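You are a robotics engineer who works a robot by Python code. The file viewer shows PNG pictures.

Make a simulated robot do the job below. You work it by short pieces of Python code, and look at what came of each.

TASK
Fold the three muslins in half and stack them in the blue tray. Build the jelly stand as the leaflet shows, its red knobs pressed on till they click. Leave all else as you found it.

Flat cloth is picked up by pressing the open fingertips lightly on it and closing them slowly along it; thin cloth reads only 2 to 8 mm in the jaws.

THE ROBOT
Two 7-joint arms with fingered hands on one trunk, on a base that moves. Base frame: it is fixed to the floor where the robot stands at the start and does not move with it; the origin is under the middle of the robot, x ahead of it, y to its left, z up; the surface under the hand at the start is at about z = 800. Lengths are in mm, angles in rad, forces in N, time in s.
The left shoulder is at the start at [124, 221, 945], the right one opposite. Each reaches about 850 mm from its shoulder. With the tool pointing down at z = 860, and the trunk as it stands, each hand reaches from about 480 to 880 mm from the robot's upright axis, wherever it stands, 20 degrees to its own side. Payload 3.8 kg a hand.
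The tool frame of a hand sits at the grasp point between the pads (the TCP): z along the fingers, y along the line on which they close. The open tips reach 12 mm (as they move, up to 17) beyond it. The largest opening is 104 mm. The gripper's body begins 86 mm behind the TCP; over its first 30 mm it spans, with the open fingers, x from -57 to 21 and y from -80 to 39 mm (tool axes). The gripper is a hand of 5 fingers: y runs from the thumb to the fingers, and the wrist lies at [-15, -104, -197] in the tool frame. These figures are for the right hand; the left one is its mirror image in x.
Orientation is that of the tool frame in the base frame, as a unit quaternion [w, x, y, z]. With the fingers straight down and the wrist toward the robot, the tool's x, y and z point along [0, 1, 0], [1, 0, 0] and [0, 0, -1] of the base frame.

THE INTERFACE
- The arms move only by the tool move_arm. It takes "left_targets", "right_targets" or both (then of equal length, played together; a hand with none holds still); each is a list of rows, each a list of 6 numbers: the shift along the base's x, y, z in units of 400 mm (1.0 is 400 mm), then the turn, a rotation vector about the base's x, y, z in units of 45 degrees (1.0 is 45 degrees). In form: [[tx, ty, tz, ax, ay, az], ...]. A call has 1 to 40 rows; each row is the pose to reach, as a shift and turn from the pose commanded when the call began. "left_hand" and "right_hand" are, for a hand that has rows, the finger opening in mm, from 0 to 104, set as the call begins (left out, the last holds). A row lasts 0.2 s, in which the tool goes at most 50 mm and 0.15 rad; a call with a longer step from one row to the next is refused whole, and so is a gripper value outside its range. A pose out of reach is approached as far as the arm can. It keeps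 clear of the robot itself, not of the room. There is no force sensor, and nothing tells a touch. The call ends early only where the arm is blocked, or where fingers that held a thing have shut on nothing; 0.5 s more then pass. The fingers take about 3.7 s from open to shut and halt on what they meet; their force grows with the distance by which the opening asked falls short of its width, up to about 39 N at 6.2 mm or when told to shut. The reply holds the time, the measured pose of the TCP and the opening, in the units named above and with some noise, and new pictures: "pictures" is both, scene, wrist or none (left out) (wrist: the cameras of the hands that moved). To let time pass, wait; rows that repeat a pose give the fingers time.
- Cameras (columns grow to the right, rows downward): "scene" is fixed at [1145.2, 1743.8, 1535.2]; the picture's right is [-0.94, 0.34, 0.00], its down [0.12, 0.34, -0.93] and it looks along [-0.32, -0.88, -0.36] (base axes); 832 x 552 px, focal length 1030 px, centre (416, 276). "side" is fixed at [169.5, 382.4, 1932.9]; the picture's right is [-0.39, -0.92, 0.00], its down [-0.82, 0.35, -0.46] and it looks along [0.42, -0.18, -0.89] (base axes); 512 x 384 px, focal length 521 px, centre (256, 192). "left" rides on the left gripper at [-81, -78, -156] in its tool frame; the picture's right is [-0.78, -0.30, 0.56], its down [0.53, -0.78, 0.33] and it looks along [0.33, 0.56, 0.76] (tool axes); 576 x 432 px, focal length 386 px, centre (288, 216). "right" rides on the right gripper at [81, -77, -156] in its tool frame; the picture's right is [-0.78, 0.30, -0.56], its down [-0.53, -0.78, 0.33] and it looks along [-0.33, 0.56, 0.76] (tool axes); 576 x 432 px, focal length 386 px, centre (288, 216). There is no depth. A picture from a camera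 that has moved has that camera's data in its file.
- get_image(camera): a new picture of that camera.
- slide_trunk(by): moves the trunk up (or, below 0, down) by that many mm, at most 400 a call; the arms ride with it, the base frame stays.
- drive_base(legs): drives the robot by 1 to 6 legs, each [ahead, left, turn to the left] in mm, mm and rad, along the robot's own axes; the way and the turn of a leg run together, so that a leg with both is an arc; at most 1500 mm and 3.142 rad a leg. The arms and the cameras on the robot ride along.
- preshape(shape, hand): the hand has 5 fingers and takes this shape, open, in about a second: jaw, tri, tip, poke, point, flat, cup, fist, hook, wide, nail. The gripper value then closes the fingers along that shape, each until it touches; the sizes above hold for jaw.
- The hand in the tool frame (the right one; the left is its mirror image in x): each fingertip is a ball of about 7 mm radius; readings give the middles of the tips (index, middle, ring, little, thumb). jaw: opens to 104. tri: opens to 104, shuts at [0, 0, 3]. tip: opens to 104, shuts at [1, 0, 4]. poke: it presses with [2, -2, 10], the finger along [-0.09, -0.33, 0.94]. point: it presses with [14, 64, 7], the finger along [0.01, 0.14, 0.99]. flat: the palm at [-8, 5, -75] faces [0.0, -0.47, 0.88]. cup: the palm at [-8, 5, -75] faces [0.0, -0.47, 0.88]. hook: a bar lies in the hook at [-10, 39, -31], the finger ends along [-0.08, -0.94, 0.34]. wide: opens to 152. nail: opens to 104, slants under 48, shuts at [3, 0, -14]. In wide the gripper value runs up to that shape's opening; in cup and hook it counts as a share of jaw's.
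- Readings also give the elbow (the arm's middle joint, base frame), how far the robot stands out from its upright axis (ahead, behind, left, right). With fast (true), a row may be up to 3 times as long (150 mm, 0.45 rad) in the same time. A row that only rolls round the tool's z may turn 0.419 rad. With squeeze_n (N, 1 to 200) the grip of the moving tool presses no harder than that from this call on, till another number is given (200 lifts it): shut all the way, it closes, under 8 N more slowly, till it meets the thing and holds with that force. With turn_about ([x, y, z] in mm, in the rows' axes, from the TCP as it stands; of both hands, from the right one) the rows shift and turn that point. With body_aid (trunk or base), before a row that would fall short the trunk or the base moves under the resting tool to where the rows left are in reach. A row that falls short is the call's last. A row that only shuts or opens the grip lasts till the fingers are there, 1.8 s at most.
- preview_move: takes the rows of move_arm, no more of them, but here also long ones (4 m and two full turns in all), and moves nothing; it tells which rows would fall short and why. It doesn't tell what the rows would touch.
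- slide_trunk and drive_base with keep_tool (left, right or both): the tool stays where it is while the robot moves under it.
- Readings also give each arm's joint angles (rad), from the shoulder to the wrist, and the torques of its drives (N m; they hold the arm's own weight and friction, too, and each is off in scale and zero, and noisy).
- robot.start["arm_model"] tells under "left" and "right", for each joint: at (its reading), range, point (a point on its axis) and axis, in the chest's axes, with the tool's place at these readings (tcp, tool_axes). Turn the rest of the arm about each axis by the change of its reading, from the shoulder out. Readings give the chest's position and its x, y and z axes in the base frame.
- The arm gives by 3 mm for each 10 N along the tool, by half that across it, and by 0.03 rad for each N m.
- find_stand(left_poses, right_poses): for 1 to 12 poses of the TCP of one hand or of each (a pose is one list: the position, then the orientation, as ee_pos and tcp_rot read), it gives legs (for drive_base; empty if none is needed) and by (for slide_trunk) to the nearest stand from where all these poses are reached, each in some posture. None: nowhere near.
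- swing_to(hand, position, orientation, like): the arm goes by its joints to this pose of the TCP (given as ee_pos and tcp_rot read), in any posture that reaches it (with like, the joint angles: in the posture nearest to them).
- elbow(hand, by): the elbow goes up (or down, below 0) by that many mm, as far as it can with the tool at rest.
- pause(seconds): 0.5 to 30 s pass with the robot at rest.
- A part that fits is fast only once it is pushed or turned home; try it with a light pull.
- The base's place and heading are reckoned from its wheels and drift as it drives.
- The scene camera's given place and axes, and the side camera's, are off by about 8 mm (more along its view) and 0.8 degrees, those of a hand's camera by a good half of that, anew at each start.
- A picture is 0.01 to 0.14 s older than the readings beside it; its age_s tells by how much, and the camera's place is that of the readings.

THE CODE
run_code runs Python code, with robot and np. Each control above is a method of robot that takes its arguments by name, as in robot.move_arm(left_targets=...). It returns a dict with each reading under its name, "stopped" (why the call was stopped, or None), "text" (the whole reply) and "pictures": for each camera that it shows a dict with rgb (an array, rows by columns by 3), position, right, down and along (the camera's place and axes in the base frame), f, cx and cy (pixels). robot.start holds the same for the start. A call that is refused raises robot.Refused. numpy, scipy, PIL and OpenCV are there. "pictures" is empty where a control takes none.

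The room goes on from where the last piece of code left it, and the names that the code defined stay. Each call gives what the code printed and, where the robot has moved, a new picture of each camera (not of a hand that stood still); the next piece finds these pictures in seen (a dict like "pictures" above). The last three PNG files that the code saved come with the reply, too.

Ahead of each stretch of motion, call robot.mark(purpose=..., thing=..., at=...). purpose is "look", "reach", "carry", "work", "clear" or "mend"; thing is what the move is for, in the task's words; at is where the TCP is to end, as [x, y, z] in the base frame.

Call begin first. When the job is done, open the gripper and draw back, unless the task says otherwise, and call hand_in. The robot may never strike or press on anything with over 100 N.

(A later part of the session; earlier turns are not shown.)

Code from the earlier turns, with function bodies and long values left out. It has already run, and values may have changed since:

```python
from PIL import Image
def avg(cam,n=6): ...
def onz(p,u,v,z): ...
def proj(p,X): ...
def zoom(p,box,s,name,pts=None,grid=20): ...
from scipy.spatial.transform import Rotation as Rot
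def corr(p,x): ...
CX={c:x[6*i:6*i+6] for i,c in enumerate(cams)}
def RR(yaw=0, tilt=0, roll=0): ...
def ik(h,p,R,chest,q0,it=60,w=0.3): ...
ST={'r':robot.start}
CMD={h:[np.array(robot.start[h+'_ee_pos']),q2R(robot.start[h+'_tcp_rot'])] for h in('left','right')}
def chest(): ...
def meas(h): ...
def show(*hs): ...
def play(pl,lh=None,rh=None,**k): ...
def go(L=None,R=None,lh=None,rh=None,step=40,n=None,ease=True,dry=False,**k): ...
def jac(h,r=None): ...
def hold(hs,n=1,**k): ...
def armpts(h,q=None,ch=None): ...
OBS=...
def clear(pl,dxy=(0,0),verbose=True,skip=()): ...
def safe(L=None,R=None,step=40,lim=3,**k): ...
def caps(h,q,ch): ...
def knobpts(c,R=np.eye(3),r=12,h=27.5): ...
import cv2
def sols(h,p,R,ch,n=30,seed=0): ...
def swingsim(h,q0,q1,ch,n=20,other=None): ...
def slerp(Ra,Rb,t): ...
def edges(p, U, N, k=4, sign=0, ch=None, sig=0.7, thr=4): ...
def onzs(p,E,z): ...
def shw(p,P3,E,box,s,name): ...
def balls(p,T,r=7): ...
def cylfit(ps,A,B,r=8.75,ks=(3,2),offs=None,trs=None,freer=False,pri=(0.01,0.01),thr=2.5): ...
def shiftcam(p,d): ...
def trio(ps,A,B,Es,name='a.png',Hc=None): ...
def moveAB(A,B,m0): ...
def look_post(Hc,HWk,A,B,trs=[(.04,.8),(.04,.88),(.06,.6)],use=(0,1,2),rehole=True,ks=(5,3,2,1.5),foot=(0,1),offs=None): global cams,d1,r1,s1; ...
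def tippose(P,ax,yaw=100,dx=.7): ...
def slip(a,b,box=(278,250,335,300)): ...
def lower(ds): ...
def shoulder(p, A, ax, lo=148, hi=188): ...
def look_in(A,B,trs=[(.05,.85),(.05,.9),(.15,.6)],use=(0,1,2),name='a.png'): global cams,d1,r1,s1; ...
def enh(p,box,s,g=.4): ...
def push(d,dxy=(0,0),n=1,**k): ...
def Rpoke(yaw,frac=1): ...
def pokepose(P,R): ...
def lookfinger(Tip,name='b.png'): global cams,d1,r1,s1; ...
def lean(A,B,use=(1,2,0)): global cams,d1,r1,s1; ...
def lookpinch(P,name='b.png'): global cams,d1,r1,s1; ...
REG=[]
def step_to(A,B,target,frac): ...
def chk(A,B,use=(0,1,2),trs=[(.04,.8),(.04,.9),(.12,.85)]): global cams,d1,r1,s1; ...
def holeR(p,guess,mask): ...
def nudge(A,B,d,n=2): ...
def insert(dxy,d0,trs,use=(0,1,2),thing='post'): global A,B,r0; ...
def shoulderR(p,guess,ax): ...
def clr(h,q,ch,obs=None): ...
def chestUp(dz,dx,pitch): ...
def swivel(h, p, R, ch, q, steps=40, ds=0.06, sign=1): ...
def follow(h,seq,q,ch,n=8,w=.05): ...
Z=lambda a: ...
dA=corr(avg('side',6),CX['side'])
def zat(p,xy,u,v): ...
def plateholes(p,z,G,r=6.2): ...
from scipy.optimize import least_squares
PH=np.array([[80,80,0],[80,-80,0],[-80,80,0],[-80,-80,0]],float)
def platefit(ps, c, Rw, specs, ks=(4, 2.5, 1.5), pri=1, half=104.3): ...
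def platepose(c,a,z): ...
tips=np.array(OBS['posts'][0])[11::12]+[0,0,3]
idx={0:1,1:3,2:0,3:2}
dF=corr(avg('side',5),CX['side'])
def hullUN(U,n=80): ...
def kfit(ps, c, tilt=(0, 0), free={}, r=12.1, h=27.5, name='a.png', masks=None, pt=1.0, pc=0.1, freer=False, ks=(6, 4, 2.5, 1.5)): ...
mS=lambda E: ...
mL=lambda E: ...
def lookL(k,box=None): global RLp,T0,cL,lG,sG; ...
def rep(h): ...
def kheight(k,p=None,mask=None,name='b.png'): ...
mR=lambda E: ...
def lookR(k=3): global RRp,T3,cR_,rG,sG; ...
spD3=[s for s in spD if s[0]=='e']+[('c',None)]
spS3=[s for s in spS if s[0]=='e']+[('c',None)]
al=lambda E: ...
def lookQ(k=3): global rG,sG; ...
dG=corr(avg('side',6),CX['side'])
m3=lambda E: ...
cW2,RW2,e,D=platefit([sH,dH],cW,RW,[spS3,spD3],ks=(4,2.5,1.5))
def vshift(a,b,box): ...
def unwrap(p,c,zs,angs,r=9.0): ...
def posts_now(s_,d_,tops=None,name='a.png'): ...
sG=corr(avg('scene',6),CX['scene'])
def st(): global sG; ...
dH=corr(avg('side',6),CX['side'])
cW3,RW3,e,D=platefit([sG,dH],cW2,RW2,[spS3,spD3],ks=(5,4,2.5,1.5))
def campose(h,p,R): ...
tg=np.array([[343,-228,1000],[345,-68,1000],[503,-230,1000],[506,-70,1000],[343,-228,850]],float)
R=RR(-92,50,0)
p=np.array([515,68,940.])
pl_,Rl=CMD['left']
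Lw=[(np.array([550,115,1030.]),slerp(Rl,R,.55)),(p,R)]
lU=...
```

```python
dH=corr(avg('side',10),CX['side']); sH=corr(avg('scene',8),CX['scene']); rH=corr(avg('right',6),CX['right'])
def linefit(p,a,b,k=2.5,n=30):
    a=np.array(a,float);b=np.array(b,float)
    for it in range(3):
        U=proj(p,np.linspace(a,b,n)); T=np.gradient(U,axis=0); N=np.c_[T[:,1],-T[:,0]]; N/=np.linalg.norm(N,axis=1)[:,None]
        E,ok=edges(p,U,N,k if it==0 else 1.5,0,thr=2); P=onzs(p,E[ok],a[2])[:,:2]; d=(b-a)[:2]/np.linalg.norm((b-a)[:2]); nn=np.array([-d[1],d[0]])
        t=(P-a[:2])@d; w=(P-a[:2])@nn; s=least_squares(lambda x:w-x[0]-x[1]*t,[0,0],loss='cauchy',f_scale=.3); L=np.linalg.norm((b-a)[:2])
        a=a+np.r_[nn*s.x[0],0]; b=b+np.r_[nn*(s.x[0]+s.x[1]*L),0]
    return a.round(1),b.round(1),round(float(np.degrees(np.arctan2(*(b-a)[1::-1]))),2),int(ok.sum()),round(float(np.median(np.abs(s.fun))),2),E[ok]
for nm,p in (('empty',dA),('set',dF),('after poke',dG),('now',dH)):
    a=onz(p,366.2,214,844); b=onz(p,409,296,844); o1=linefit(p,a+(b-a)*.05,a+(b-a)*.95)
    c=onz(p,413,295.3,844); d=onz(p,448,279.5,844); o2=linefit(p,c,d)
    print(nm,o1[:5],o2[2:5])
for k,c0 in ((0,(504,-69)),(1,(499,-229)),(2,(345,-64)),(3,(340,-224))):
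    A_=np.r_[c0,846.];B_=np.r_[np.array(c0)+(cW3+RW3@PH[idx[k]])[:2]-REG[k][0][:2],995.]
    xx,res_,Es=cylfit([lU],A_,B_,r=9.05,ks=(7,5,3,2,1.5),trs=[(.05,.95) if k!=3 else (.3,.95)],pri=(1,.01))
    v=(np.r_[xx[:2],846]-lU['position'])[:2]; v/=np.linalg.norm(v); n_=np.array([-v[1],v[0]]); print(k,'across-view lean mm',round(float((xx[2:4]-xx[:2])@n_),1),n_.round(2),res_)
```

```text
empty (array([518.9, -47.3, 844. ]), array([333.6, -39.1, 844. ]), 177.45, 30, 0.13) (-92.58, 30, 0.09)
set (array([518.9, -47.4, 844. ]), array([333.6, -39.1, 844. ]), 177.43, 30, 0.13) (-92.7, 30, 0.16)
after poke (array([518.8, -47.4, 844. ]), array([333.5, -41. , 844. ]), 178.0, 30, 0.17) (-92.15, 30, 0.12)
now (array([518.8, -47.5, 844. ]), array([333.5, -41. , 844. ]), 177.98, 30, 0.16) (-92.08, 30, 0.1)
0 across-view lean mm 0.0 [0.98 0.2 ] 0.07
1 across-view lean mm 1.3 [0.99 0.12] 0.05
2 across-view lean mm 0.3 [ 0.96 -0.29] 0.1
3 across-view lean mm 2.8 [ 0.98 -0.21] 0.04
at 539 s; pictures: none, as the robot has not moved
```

```python
def leans(p=None):
    global lU
    lU=p or corr(avg('left',6),CX['left']); out=[]
    for k in range(4):
        xx,res_,Es=cylfit([lU],np.r_[LP[k][:2],846.],np.r_[LP[k][2:4],995.],r=9.05,ks=(4,3,2,1.5),trs=[(.05,.95) if k!=3 else (.3,.95)],pri=(1,.01))
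        v=(np.r_[xx[:2],846]-lU['position'])[:2]; v/=np.linalg.norm(v); n_=np.array([-v[1],v[0]]); out.append((round(float((xx[:2]-LP0[k][:2])@n_),1),round(float((xx[2:4]-xx[:2])@n_),1))); LP[k]=xx
    print('posts (foot shift, lean):',out)
LP={}
for k,c0 in ((0,(504,-69)),(1,(499,-229)),(2,(345,-64)),(3,(340,-224))):
    LP[k]=cylfit([lU],np.r_[c0,846.],np.r_[c0,995.],r=9.05,ks=(7,5,3,2,1.5),trs=[(.05,.95) if k!=3 else (.3,.95)],pri=(1,.01))[0]
LP0={k:v.copy() for k,v in LP.items()}; leans()
robot.mark(purpose='mend',thing='green plate',at=[334,-216,1040])
pr_,Rr=CMD['right']; r=play({'right':[(pr_+[0,0,-d],Rr) for d in (2.5,5,5)]}); rep('right'); st(); leans()
pr_,Rr=CMD['right']; r=play({'right':[(pr_+np.array([-3.5,2.5,-1.6])*t,Rr) for t in (.5,1,1)]}); rep('right'); st(); leans()
```

```text
posts (foot shift, lean): [(0.0, 0.0), (-0.2, 1.7), (0.0, 0.0), (-0.0, 3.0)]
None right [ 338.3 -220.5 1041.5] dev [ 0.2 -0.3 -0.6] gap 16.8 F [-0.1 -0.  -1.3] [[9.5, 12.9, 3.8], [-8.8, 15.6, 4.0], [0.2, -17.8, 2.7]]
knob 3 side 1.2  above plate 2.7 mm 0.07
  tq [4.96, -2.05, 5.74, -2.21, 0.66, 0.6, -0.2]
posts (foot shift, lean): [(0.7, -0.4), (0.5, 1.2), (0.1, 0.2), (0.9, 2.5)]
None right [ 334.6 -218.  1040. ] dev [-0.  -0.3 -0.5] gap 16.6 F [ 0.8 -0.2 -0.9] [[9.5, 12.9, 3.8], [-8.8, 15.6, 4.0], [0.2, -18.7, 3.2]]
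knob 3 side 4.5  above plate 0.2 mm 0.05
  tq [4.89, -2.16, 5.77, -1.79, 0.72, 0.47, -0.13]
posts (foot shift, lean): [(0.5, -0.4), (-0.1, -0.8), (0.0, -0.2), (0.7, -0.8)]
at 540 s; pictures: scene, right, side
```

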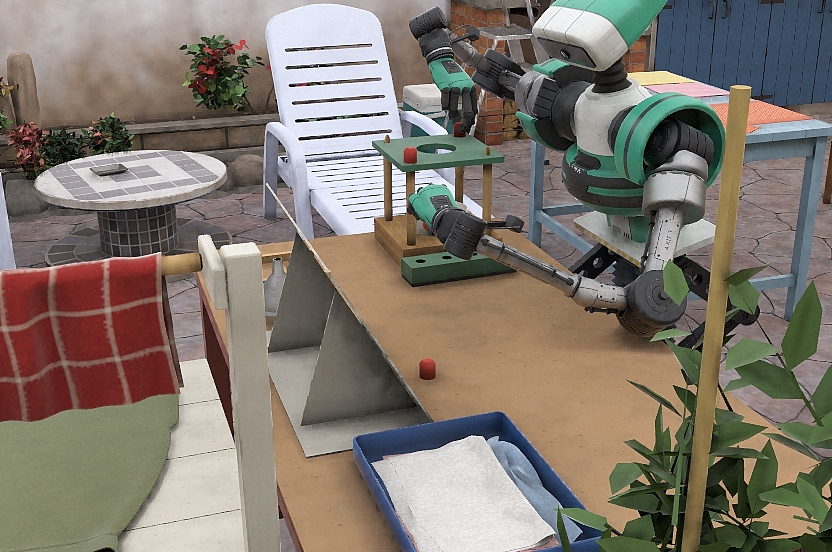

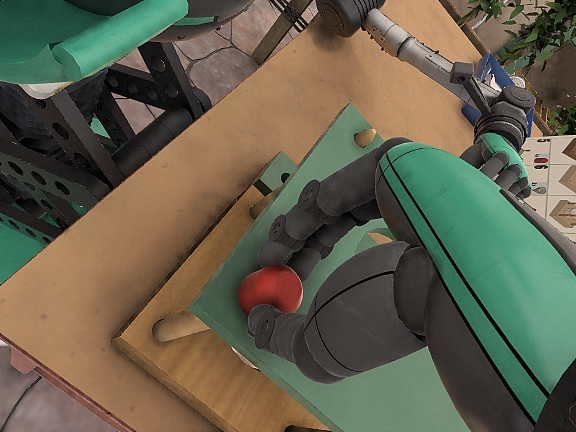

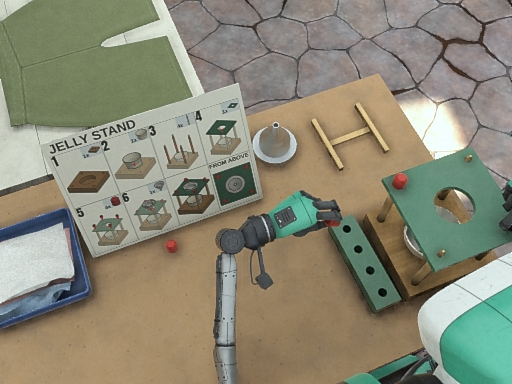

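```python
pr_,Rr=CMD['right']; r=play({'right':[(pr_+np.array([-3.0,-1.5,0])*t,Rr) for t in (.5,1,1)]}); rep('right'); st(); leans()
dH=corr(avg('side',8),CX['side'])
cW3,RW3,e,D=platefit([dH],cW2-[3,0,1.2],Z(87.8),[spD3],ks=(5,4,2.5,1.5),pri=20); print(cW3.round(1),Rot.from_matrix(RW3@Z(-87.2)).as_euler('xyz',degrees=True).round(2),e)
a=onz(dH,366.2,214,844); b=onz(dH,409,296,844); print(linefit(dH,a+(b-a)*.05,a+(b-a)*.95)[:5])
zoom(dH,(375,140,512,270),7,'a.png',grid=0)
```

```text
None right [ 331.9 -219.5 1039.9] dev [ 0.3 -0.3 -0.6] gap 16.6 F [ 1.6  1.6 -2.6] [[9.5, 12.9, 3.8], [-8.8, 15.6, 4.0], [0.6, -17.6, 2.3]]
knob 3 side 7.6  above plate 0.8 mm 0.06
  tq [5.41, -1.76, 5.89, -2.08, 0.83, 0.16, -0.18]
posts (foot shift, lean): [(0.4, -1.5), (-0.4, -2.0), (0.1, -0.4), (-0.1, -2.5)]
[ 422.1 -151.2 1012.9] [-0.42 -0.35  0.79] 0.1
(array([518.8, -47.5, 844. ]), array([333.5, -41. , 844. ]), 178.0, 30, 0.16)
at 541 s; pictures: scene, side, a.png
```

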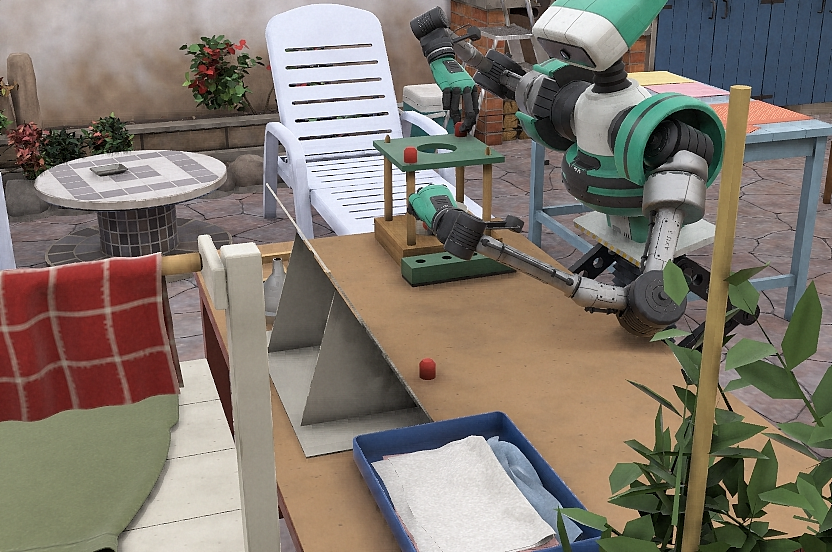

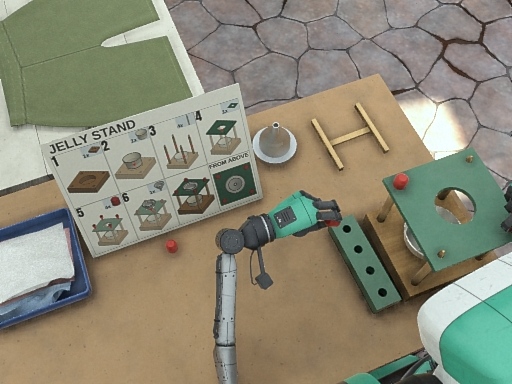

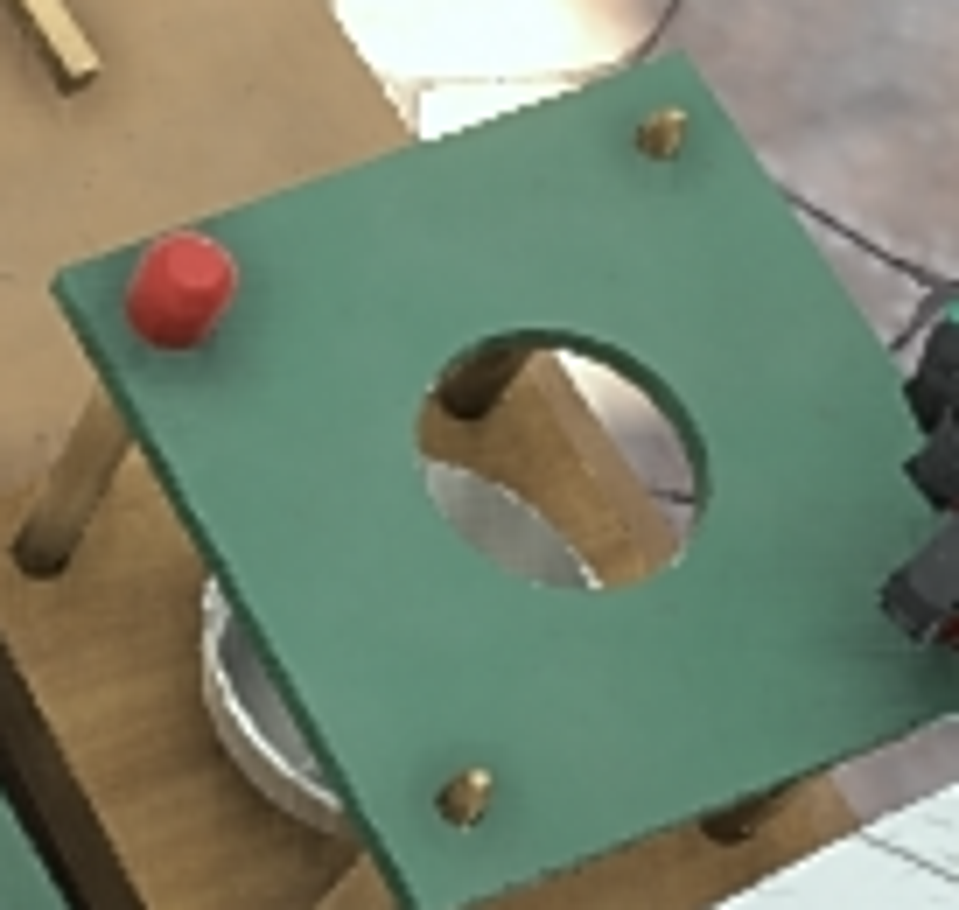

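```python
pr_,Rr=CMD['right']; r=play({'right':[(pr_+np.array([3.2,2.0,-.6])*t,Rr) for t in (.6,1)]})
robot.mark(purpose='clear',thing='red knob',at=[335,-217,1075])
r=hold(['right'],3,rh=42); leans()
pr_,Rr=CMD['right']; pk=np.array([502.3,-60.3,1041.]); R1=RR(92,0,0)
Rw=[(pr_+[0,0,34],Rr),(np.array([420,-140,1085.]),slerp(Rr,R1,.5)),(pk+[0,0,34],R1),(pk+[0,0,14],R1)]
if r['right_finger_gap']>30 and safe(None,Rw):
    robot.mark(purpose='reach',thing='red knob',at=list(pk))
    r=go(R=Rw); show('right')
    rG=corr(avg('right',4),CX['right']); p0,R=meas('right'); T=np.array(ST['r']['right_fingertips'])@R.T+p0
    x,e=kfit([rG],pk-[0,1,21.5],r=12.6,h=27.6,pt=300,pc=.03,name=None,ks=(9,6,4,2.5,1.5)); print(x.round(1),e)
    shw(rG,balls(rG,T[[0,1,4]])+[knobpts(x[:3],r=12.6)],None,(200,190,360,380),4,'b.png')
```

```text
posts (foot shift, lean): [(0.5, -1.4), (-0.0, -0.3), (0.1, -0.3), (0.3, -0.8)]
clear {} ikerr {'right': np.float64(0.0)} {'right': array([ 2.05,  0.85, -1.36,  1.75,  2.19, -1.39, -0.6 ])}
right [ 502.6  -59.8 1054.6] ypr [92.2  0.1 -0. ] gap 42.4 dev [ 0.3  0.5 -0.4] q [2.189, 0.862, -1.534, 1.754, 2.281, -1.328, -0.658] tq [12.06, -0.8, 7.42, -2.06, 0.42, 0.54, -0.24] elbow [315.2, -401.0, 1153.9]
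base [39.7, 20.1, 0.001] chest [78.0, 21.5, 1081.9] t 546.4
[ 499.7  -64.7 1020.6   -0.    -0.    12.6   27.6] 0.21
at 546 s; pictures: scene, right, side, b.png
```

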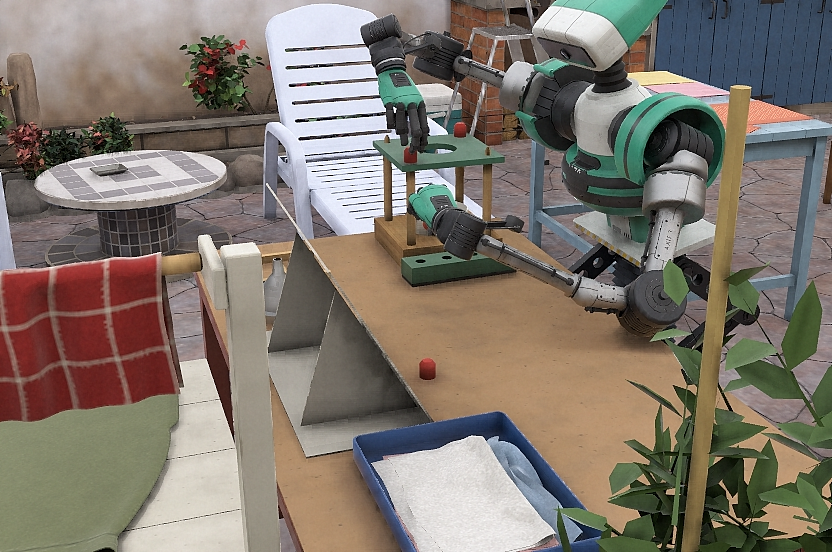

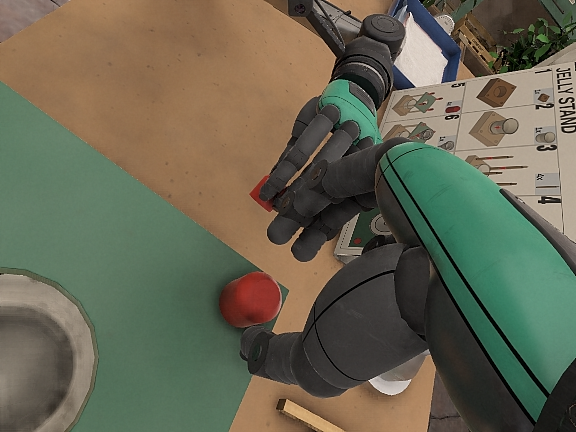

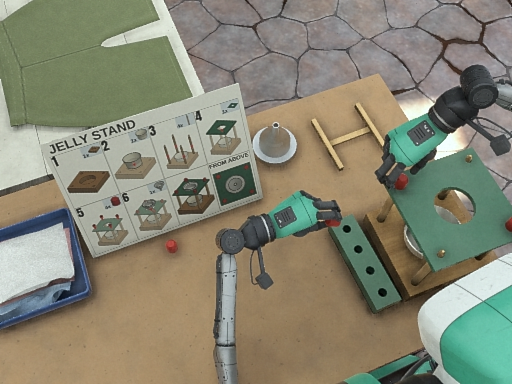

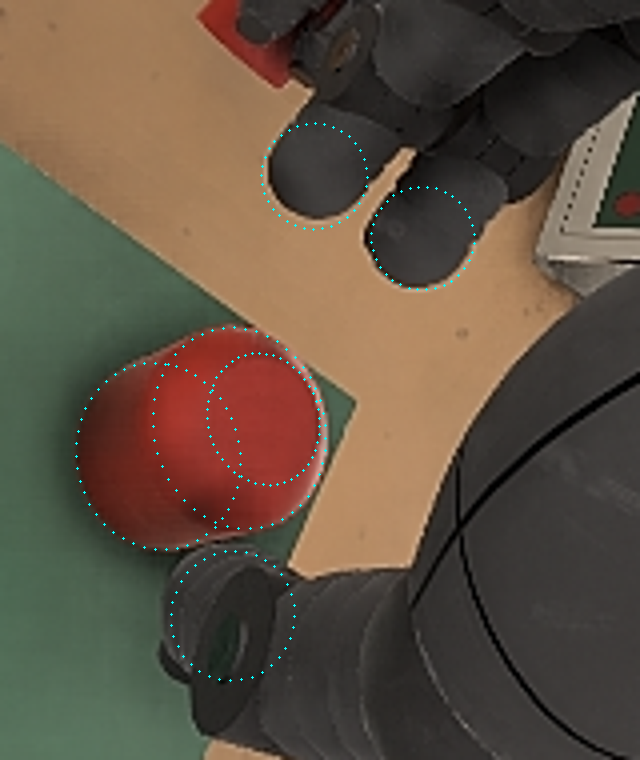

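```python
pk=np.array([499.8,-63.8,1041.])
r=go(R=[(pk,R1)],n=3); r=hold(['right'],3,rh=0,squeeze_n=14); r0=r; rep('right')
def lz(ref,box=(250,95,300,165)):
    p=corr(avg('left',6),CX['left']); print('  left cam shift: plate corner',vshift(ref,p,(252,140,285,170)),'board corner',vshift(ref,p,(368,310,395,345))); return p
l0=corr(avg('left',6),CX['left']); leans(l0)
robot.mark(purpose='work',thing='red knob',at=list(pk+[0,0,2.5]))
for d in (1.4,1.1):
    pr_,Rr=CMD['right']; r=play({'right':[(pr_+[0,0,d],Rr)]*2}); dv=rep('right'); p=lz(l0); leans(p)
```

```text
None right [ 499.8  -63.9 1041. ] dev [ 0.  -0.1  0. ] gap 19.3 F [-0. -0. -0.] [[8.1, 13.9, 4.0], [-9.2, 14.8, 4.1], [0.0, -19.4, 2.4]]
posts (foot shift, lean): [(0.5, -1.1), (0.0, -0.5), (0.1, -0.3), (0.3, -0.9)]
None right [ 500.   -63.9 1041.1] dev [ 0.2 -0.1 -1.3] gap 19.3 F [-0.1  0.2 -1.3] [[8.1, 13.9, 4.0], [-9.2, 14.8, 4.1], [0.0, -19.4, 2.4]]
  left cam shift: plate corner (np.float64(0.0), np.float64(0.0), 1.0) board corner (np.float64(0.0), np.float64(-0.12), 1.0)
posts (foot shift, lean): [(0.5, -0.9), (0.0, -0.5), (0.0, -0.3), (0.3, -1.0)]
None right [ 499.9  -63.8 1041.7] dev [ 0.1  0.  -1.8] gap 17.4 F [ 0.9  0.3 -3.9] [[8.0, 13.1, 4.1], [-9.2, 14.8, 4.1], [-1.3, -18.6, 3.2]]
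  left cam shift: plate corner (np.float64(0.0), np.float64(-0.25), 1.0) board corner (np.float64(0.12), np.float64(-0.25), 1.0)
posts (foot shift, lean): [(0.5, -0.6), (0.1, -0.2), (0.1, -0.2), (0.5, -0.8)]
at 551 s; pictures: scene, right, side
```

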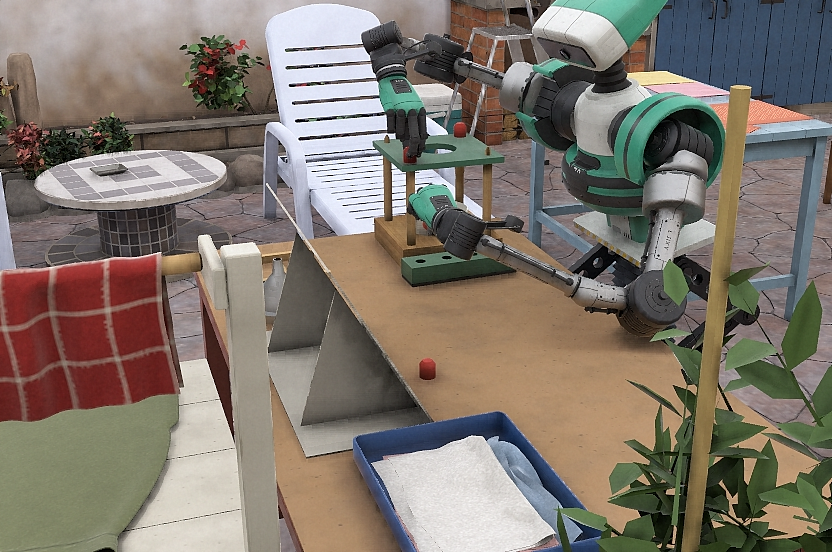

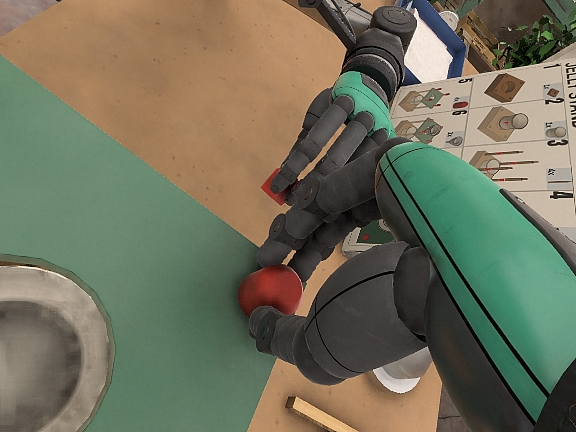

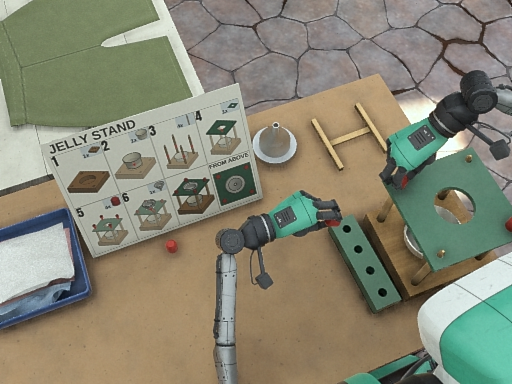

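```python
import inspect
S=avg('scene',6); D=avg('side',6); Lc=avg('left',4); Rc_=avg('right',4)
a=Image.fromarray(S['rgb']); b=Image.fromarray(D['rgb']).resize((736,552))
o=Image.new('RGB',(832+736,552+432)); o.paste(a,(0,0)); o.paste(b,(832,0)); o.paste(Image.fromarray(Lc['rgb']),(0,552)); o.paste(Image.fromarray(Rc_['rgb']),(600,552)); o.save('a.png')
zoom(S,(330,60,560,290),4.5,'b.png',grid=0)
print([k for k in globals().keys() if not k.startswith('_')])
import os; print(os.getcwd(), os.listdir('.'))
```

```text
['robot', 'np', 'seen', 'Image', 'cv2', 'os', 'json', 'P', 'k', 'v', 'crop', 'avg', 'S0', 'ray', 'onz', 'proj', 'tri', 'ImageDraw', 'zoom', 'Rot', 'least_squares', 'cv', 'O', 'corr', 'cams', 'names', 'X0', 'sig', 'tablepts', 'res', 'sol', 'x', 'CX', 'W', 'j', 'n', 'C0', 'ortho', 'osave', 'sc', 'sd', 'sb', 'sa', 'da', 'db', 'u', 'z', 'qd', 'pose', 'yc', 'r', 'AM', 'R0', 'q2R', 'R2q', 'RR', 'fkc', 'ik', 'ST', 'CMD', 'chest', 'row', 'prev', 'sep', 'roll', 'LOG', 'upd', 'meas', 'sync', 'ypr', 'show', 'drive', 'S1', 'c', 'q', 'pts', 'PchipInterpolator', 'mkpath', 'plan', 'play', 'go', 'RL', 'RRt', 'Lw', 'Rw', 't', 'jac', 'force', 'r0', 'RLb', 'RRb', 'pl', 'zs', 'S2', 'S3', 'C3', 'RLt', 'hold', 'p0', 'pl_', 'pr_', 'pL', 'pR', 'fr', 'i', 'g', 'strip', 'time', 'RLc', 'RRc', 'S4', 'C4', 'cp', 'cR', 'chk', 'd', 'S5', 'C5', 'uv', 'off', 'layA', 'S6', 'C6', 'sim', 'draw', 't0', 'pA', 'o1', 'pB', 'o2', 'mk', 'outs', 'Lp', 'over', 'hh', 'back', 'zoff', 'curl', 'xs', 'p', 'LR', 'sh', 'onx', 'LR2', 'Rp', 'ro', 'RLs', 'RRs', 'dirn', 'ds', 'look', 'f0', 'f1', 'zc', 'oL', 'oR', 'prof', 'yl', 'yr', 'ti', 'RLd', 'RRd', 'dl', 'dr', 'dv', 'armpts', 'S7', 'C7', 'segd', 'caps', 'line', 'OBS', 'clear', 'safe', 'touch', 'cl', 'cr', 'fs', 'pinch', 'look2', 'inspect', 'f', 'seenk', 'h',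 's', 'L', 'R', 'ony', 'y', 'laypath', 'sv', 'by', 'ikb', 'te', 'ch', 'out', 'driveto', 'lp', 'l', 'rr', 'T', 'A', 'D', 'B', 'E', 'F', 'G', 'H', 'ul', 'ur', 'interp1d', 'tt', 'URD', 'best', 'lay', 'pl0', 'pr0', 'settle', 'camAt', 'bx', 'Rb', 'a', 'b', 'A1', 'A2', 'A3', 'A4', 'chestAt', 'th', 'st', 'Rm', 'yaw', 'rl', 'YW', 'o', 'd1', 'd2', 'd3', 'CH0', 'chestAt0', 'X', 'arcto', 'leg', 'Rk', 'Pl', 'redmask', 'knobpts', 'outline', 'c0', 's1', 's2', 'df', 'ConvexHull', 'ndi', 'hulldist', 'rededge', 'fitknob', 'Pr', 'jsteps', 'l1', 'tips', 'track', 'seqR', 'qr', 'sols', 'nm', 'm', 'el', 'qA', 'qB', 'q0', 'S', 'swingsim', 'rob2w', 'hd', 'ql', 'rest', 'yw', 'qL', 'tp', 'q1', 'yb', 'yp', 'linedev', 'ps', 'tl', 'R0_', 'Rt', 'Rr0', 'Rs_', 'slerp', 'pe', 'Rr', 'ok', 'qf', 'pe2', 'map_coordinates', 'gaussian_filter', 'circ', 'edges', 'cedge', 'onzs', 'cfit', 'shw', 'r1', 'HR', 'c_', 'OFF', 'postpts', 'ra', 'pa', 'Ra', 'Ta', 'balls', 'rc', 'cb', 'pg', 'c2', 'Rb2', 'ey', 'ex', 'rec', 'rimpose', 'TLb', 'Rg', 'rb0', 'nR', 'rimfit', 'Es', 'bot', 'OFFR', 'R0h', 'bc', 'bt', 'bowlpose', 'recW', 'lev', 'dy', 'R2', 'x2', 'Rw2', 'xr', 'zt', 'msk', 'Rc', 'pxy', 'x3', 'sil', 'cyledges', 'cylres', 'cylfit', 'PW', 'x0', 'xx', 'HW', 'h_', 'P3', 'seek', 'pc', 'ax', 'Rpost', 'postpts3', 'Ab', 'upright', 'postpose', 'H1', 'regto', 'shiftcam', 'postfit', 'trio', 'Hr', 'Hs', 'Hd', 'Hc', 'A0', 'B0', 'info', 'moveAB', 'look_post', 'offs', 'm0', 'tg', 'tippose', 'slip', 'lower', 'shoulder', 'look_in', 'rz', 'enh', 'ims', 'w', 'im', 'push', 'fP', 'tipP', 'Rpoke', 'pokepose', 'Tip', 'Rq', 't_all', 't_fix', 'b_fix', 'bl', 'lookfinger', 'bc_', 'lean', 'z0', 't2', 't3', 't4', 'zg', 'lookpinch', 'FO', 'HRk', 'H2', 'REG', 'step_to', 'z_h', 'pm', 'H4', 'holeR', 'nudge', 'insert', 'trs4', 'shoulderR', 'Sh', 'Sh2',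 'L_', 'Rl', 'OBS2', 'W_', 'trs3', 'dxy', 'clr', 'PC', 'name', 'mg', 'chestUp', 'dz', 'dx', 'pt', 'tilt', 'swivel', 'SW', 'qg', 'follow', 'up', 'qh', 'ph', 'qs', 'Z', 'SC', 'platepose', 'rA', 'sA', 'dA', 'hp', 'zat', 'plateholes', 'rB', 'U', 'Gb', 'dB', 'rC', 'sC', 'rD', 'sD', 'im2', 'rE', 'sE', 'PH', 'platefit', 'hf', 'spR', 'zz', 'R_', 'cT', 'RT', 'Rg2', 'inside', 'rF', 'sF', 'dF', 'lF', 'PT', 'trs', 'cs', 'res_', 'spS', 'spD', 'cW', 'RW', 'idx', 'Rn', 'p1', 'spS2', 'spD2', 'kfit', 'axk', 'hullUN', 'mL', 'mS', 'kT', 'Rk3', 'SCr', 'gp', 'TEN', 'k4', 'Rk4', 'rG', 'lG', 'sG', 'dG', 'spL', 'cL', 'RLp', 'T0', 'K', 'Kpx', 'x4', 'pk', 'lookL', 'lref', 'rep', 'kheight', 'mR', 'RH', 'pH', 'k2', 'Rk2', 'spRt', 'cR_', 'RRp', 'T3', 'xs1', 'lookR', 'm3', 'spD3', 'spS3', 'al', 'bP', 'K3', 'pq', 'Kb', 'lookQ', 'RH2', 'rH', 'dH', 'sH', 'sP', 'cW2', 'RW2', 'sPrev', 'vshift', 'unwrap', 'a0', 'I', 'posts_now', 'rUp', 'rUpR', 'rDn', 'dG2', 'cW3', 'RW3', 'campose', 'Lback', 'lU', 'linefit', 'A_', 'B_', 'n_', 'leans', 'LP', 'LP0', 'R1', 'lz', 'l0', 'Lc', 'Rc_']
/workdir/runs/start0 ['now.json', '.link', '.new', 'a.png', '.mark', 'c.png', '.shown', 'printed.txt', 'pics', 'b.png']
at 551 s; pictures: a.png, b.png
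```

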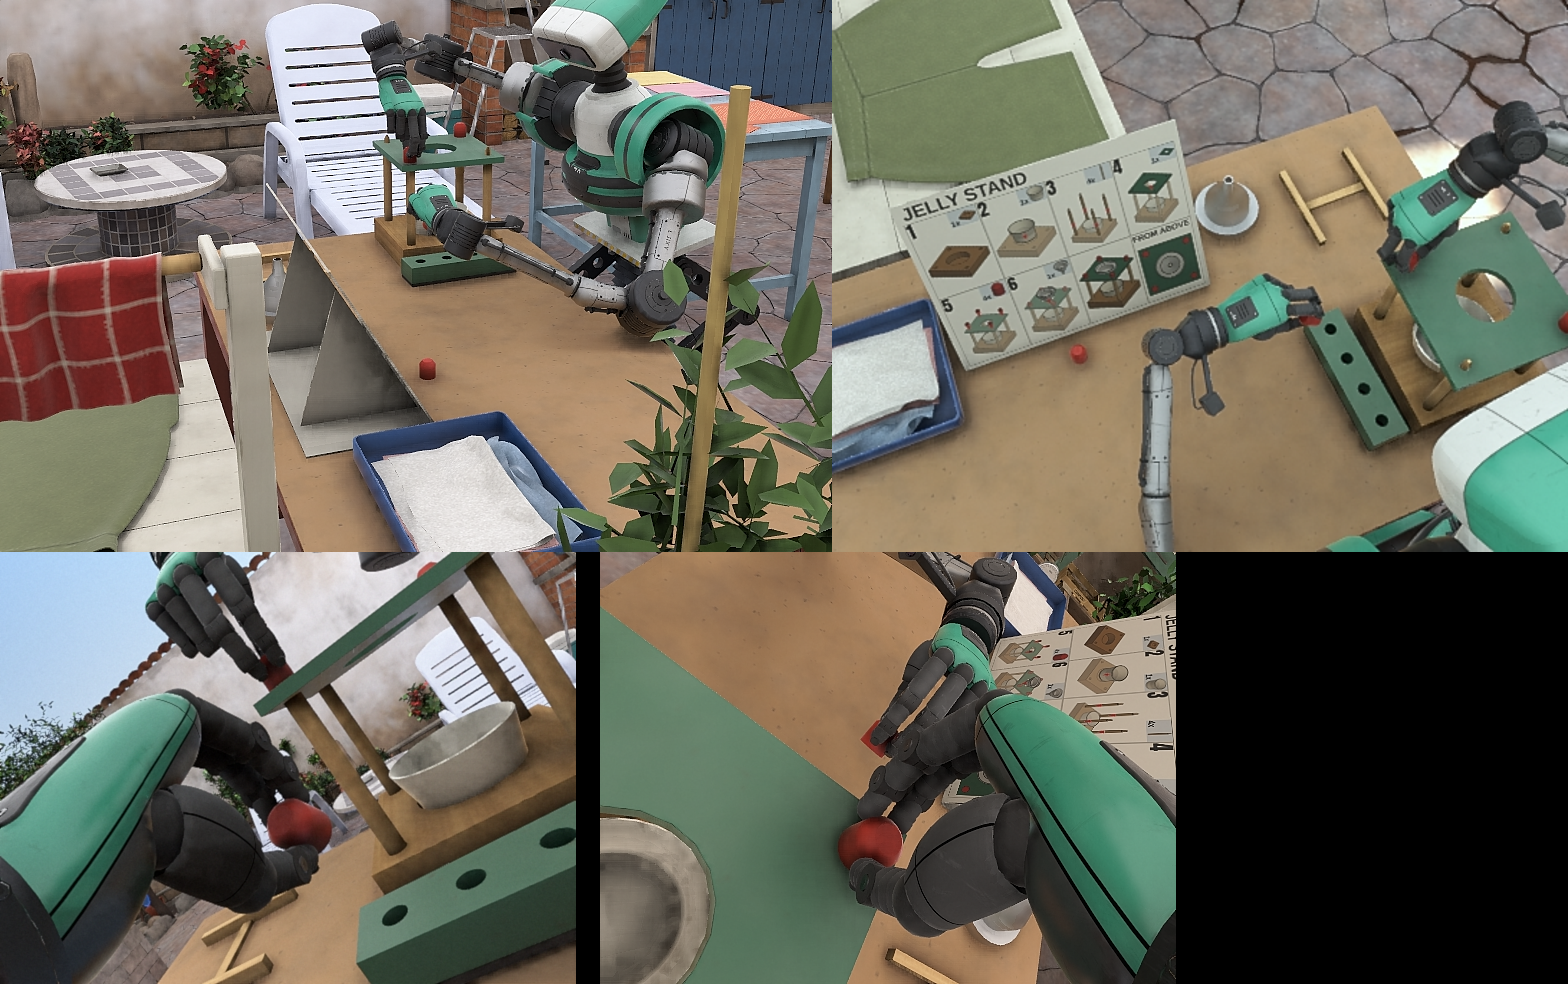

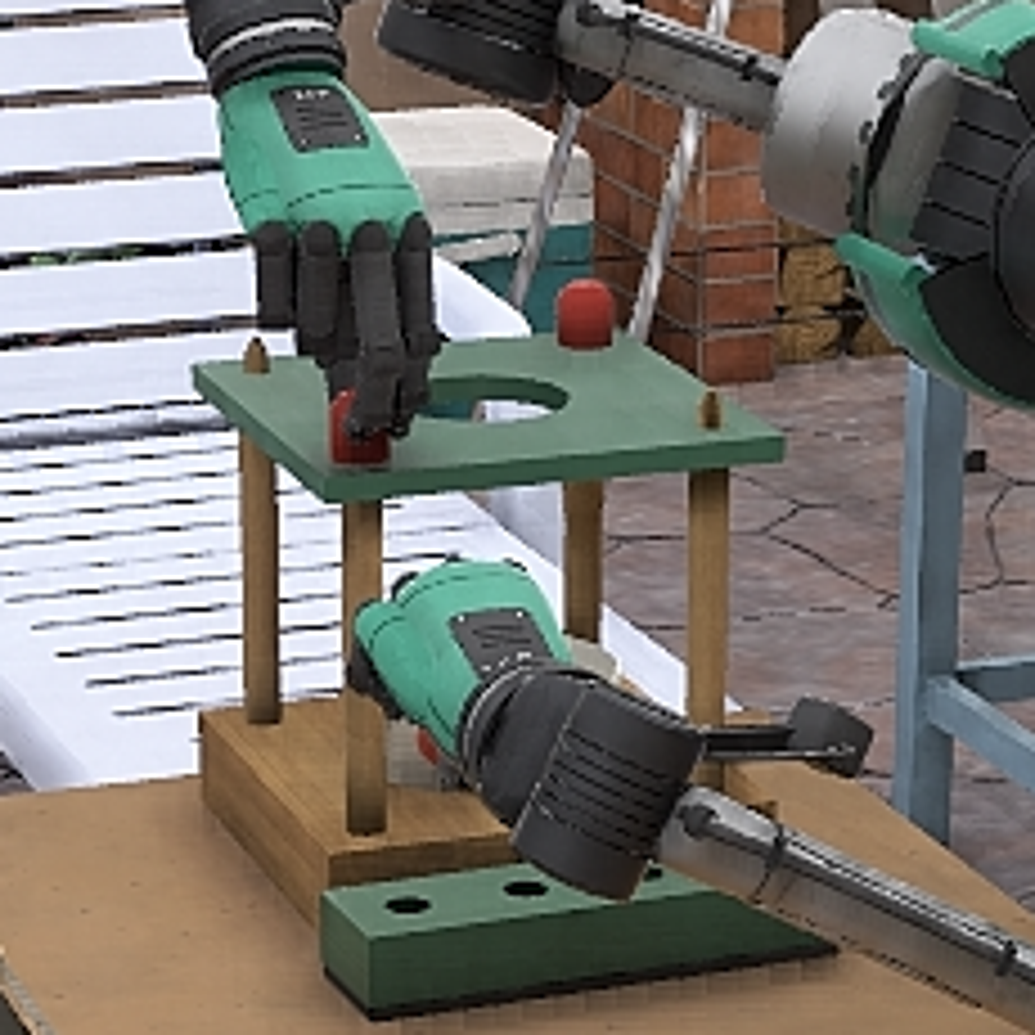

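```python
D=avg('side',16)
src=np.float32([[41,142],[240,83],[263,199],[95,257]]); dst=np.float32([[0,0],[1500,0],[1500,950],[0,950]])
M=cv2.getPerspectiveTransform(src,dst); Image.fromarray(cv2.warpPerspective(D['rgb'],M,(1500,950),flags=cv2.INTER_CUBIC)).save('a.png')
print(sorted(os.listdir('pics'))[-10:], len(os.listdir('pics')))
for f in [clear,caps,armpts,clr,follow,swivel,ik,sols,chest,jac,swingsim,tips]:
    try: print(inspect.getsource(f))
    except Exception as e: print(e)
print(OBS)
```

```text
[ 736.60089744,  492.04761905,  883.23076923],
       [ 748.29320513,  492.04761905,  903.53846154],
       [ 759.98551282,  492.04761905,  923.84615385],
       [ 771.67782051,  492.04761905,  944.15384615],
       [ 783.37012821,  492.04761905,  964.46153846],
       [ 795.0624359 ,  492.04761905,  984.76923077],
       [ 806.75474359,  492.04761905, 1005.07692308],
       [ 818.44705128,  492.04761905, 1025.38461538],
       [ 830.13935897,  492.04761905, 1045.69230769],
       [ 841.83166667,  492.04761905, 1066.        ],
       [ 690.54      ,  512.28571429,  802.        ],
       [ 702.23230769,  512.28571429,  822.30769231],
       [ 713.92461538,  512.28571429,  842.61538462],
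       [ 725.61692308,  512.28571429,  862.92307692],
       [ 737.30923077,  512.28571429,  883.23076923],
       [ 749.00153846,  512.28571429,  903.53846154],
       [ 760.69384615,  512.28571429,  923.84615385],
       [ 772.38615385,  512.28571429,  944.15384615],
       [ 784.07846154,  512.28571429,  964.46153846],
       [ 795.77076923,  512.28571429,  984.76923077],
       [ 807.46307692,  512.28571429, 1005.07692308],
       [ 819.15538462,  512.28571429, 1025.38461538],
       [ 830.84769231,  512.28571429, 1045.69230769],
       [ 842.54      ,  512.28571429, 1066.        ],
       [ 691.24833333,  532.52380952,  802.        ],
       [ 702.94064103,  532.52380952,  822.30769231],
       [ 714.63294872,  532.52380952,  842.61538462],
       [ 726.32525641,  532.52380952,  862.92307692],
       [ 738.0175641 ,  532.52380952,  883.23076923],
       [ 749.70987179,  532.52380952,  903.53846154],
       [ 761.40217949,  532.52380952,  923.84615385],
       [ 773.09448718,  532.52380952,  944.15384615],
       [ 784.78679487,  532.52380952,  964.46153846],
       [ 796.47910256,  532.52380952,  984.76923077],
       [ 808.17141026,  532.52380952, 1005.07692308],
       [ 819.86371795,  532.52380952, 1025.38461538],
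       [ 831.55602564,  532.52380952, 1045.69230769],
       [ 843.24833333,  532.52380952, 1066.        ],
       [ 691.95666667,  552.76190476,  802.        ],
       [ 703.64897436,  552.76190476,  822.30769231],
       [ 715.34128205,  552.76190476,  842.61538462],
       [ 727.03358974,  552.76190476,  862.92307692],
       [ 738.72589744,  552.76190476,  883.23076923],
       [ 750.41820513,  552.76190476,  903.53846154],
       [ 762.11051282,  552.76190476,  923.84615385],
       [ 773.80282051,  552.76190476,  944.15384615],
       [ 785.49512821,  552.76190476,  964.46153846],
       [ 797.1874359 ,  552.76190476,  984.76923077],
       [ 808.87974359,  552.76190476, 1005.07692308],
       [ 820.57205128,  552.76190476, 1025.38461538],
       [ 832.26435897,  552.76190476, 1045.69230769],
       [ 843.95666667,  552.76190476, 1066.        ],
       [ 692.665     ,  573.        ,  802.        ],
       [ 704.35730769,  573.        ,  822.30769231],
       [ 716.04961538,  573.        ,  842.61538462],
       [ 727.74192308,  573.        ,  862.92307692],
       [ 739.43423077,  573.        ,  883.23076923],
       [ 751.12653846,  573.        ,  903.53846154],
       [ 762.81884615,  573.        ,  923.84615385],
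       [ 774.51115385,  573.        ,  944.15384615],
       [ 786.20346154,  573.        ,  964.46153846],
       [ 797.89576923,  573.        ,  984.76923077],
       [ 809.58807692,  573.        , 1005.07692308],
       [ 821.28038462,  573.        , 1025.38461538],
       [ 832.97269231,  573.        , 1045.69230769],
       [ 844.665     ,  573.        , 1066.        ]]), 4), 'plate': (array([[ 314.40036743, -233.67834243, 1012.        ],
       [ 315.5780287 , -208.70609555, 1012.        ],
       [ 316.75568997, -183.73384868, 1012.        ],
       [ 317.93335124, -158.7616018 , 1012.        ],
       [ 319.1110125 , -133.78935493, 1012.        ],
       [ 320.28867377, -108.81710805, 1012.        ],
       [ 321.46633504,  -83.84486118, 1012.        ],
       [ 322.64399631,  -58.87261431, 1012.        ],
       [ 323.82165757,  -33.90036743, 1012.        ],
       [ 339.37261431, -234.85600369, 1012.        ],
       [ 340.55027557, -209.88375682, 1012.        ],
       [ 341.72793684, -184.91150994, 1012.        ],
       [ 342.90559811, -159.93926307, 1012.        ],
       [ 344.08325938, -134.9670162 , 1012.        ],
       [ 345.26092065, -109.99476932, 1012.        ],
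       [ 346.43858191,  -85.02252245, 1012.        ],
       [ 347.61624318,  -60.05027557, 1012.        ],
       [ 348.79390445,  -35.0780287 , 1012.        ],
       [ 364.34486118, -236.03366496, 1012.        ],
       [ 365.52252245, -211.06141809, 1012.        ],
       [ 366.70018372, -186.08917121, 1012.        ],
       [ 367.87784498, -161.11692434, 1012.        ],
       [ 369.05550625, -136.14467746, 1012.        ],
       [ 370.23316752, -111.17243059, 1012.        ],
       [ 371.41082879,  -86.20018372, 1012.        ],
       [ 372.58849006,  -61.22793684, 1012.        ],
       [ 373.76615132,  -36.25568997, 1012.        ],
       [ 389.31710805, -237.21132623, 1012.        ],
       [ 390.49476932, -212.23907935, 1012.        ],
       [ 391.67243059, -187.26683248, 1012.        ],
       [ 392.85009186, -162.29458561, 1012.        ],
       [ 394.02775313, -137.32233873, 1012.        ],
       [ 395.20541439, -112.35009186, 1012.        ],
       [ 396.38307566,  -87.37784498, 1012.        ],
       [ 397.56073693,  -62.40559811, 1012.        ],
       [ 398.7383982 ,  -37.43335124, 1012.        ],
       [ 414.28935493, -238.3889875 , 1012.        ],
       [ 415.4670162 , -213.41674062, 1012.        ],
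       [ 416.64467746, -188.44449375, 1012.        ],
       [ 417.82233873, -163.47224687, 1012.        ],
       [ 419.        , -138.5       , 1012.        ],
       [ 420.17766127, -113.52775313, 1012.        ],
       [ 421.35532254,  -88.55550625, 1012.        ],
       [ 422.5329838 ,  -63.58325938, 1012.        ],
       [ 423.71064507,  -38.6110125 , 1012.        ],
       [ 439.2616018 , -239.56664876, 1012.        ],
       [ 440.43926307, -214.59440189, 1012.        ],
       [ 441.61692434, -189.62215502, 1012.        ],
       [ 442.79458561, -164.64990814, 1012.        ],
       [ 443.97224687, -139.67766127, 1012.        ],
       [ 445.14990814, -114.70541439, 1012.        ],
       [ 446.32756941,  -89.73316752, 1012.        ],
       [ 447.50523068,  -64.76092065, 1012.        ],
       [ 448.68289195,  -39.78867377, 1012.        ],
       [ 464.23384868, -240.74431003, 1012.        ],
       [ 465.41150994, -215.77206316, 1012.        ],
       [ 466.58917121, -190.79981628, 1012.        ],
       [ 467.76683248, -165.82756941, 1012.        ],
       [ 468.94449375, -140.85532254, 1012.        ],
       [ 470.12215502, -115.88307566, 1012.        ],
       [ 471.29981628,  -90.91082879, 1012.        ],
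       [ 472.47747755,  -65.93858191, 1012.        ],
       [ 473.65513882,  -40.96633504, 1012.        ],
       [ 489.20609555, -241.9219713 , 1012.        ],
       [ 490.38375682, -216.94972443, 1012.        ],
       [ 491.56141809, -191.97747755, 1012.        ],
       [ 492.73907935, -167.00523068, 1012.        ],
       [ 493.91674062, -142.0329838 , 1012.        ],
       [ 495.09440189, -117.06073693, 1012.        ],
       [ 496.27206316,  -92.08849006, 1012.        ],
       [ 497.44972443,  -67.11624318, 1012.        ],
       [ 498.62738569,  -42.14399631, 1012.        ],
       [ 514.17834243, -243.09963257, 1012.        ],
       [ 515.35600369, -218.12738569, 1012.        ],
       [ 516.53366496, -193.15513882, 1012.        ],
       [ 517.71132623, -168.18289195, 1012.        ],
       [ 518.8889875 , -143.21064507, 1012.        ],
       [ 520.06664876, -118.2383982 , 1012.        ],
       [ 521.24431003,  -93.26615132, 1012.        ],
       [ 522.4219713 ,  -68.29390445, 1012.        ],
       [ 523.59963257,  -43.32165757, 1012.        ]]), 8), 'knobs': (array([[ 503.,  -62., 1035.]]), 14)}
at 551 s; pictures: a.png
```

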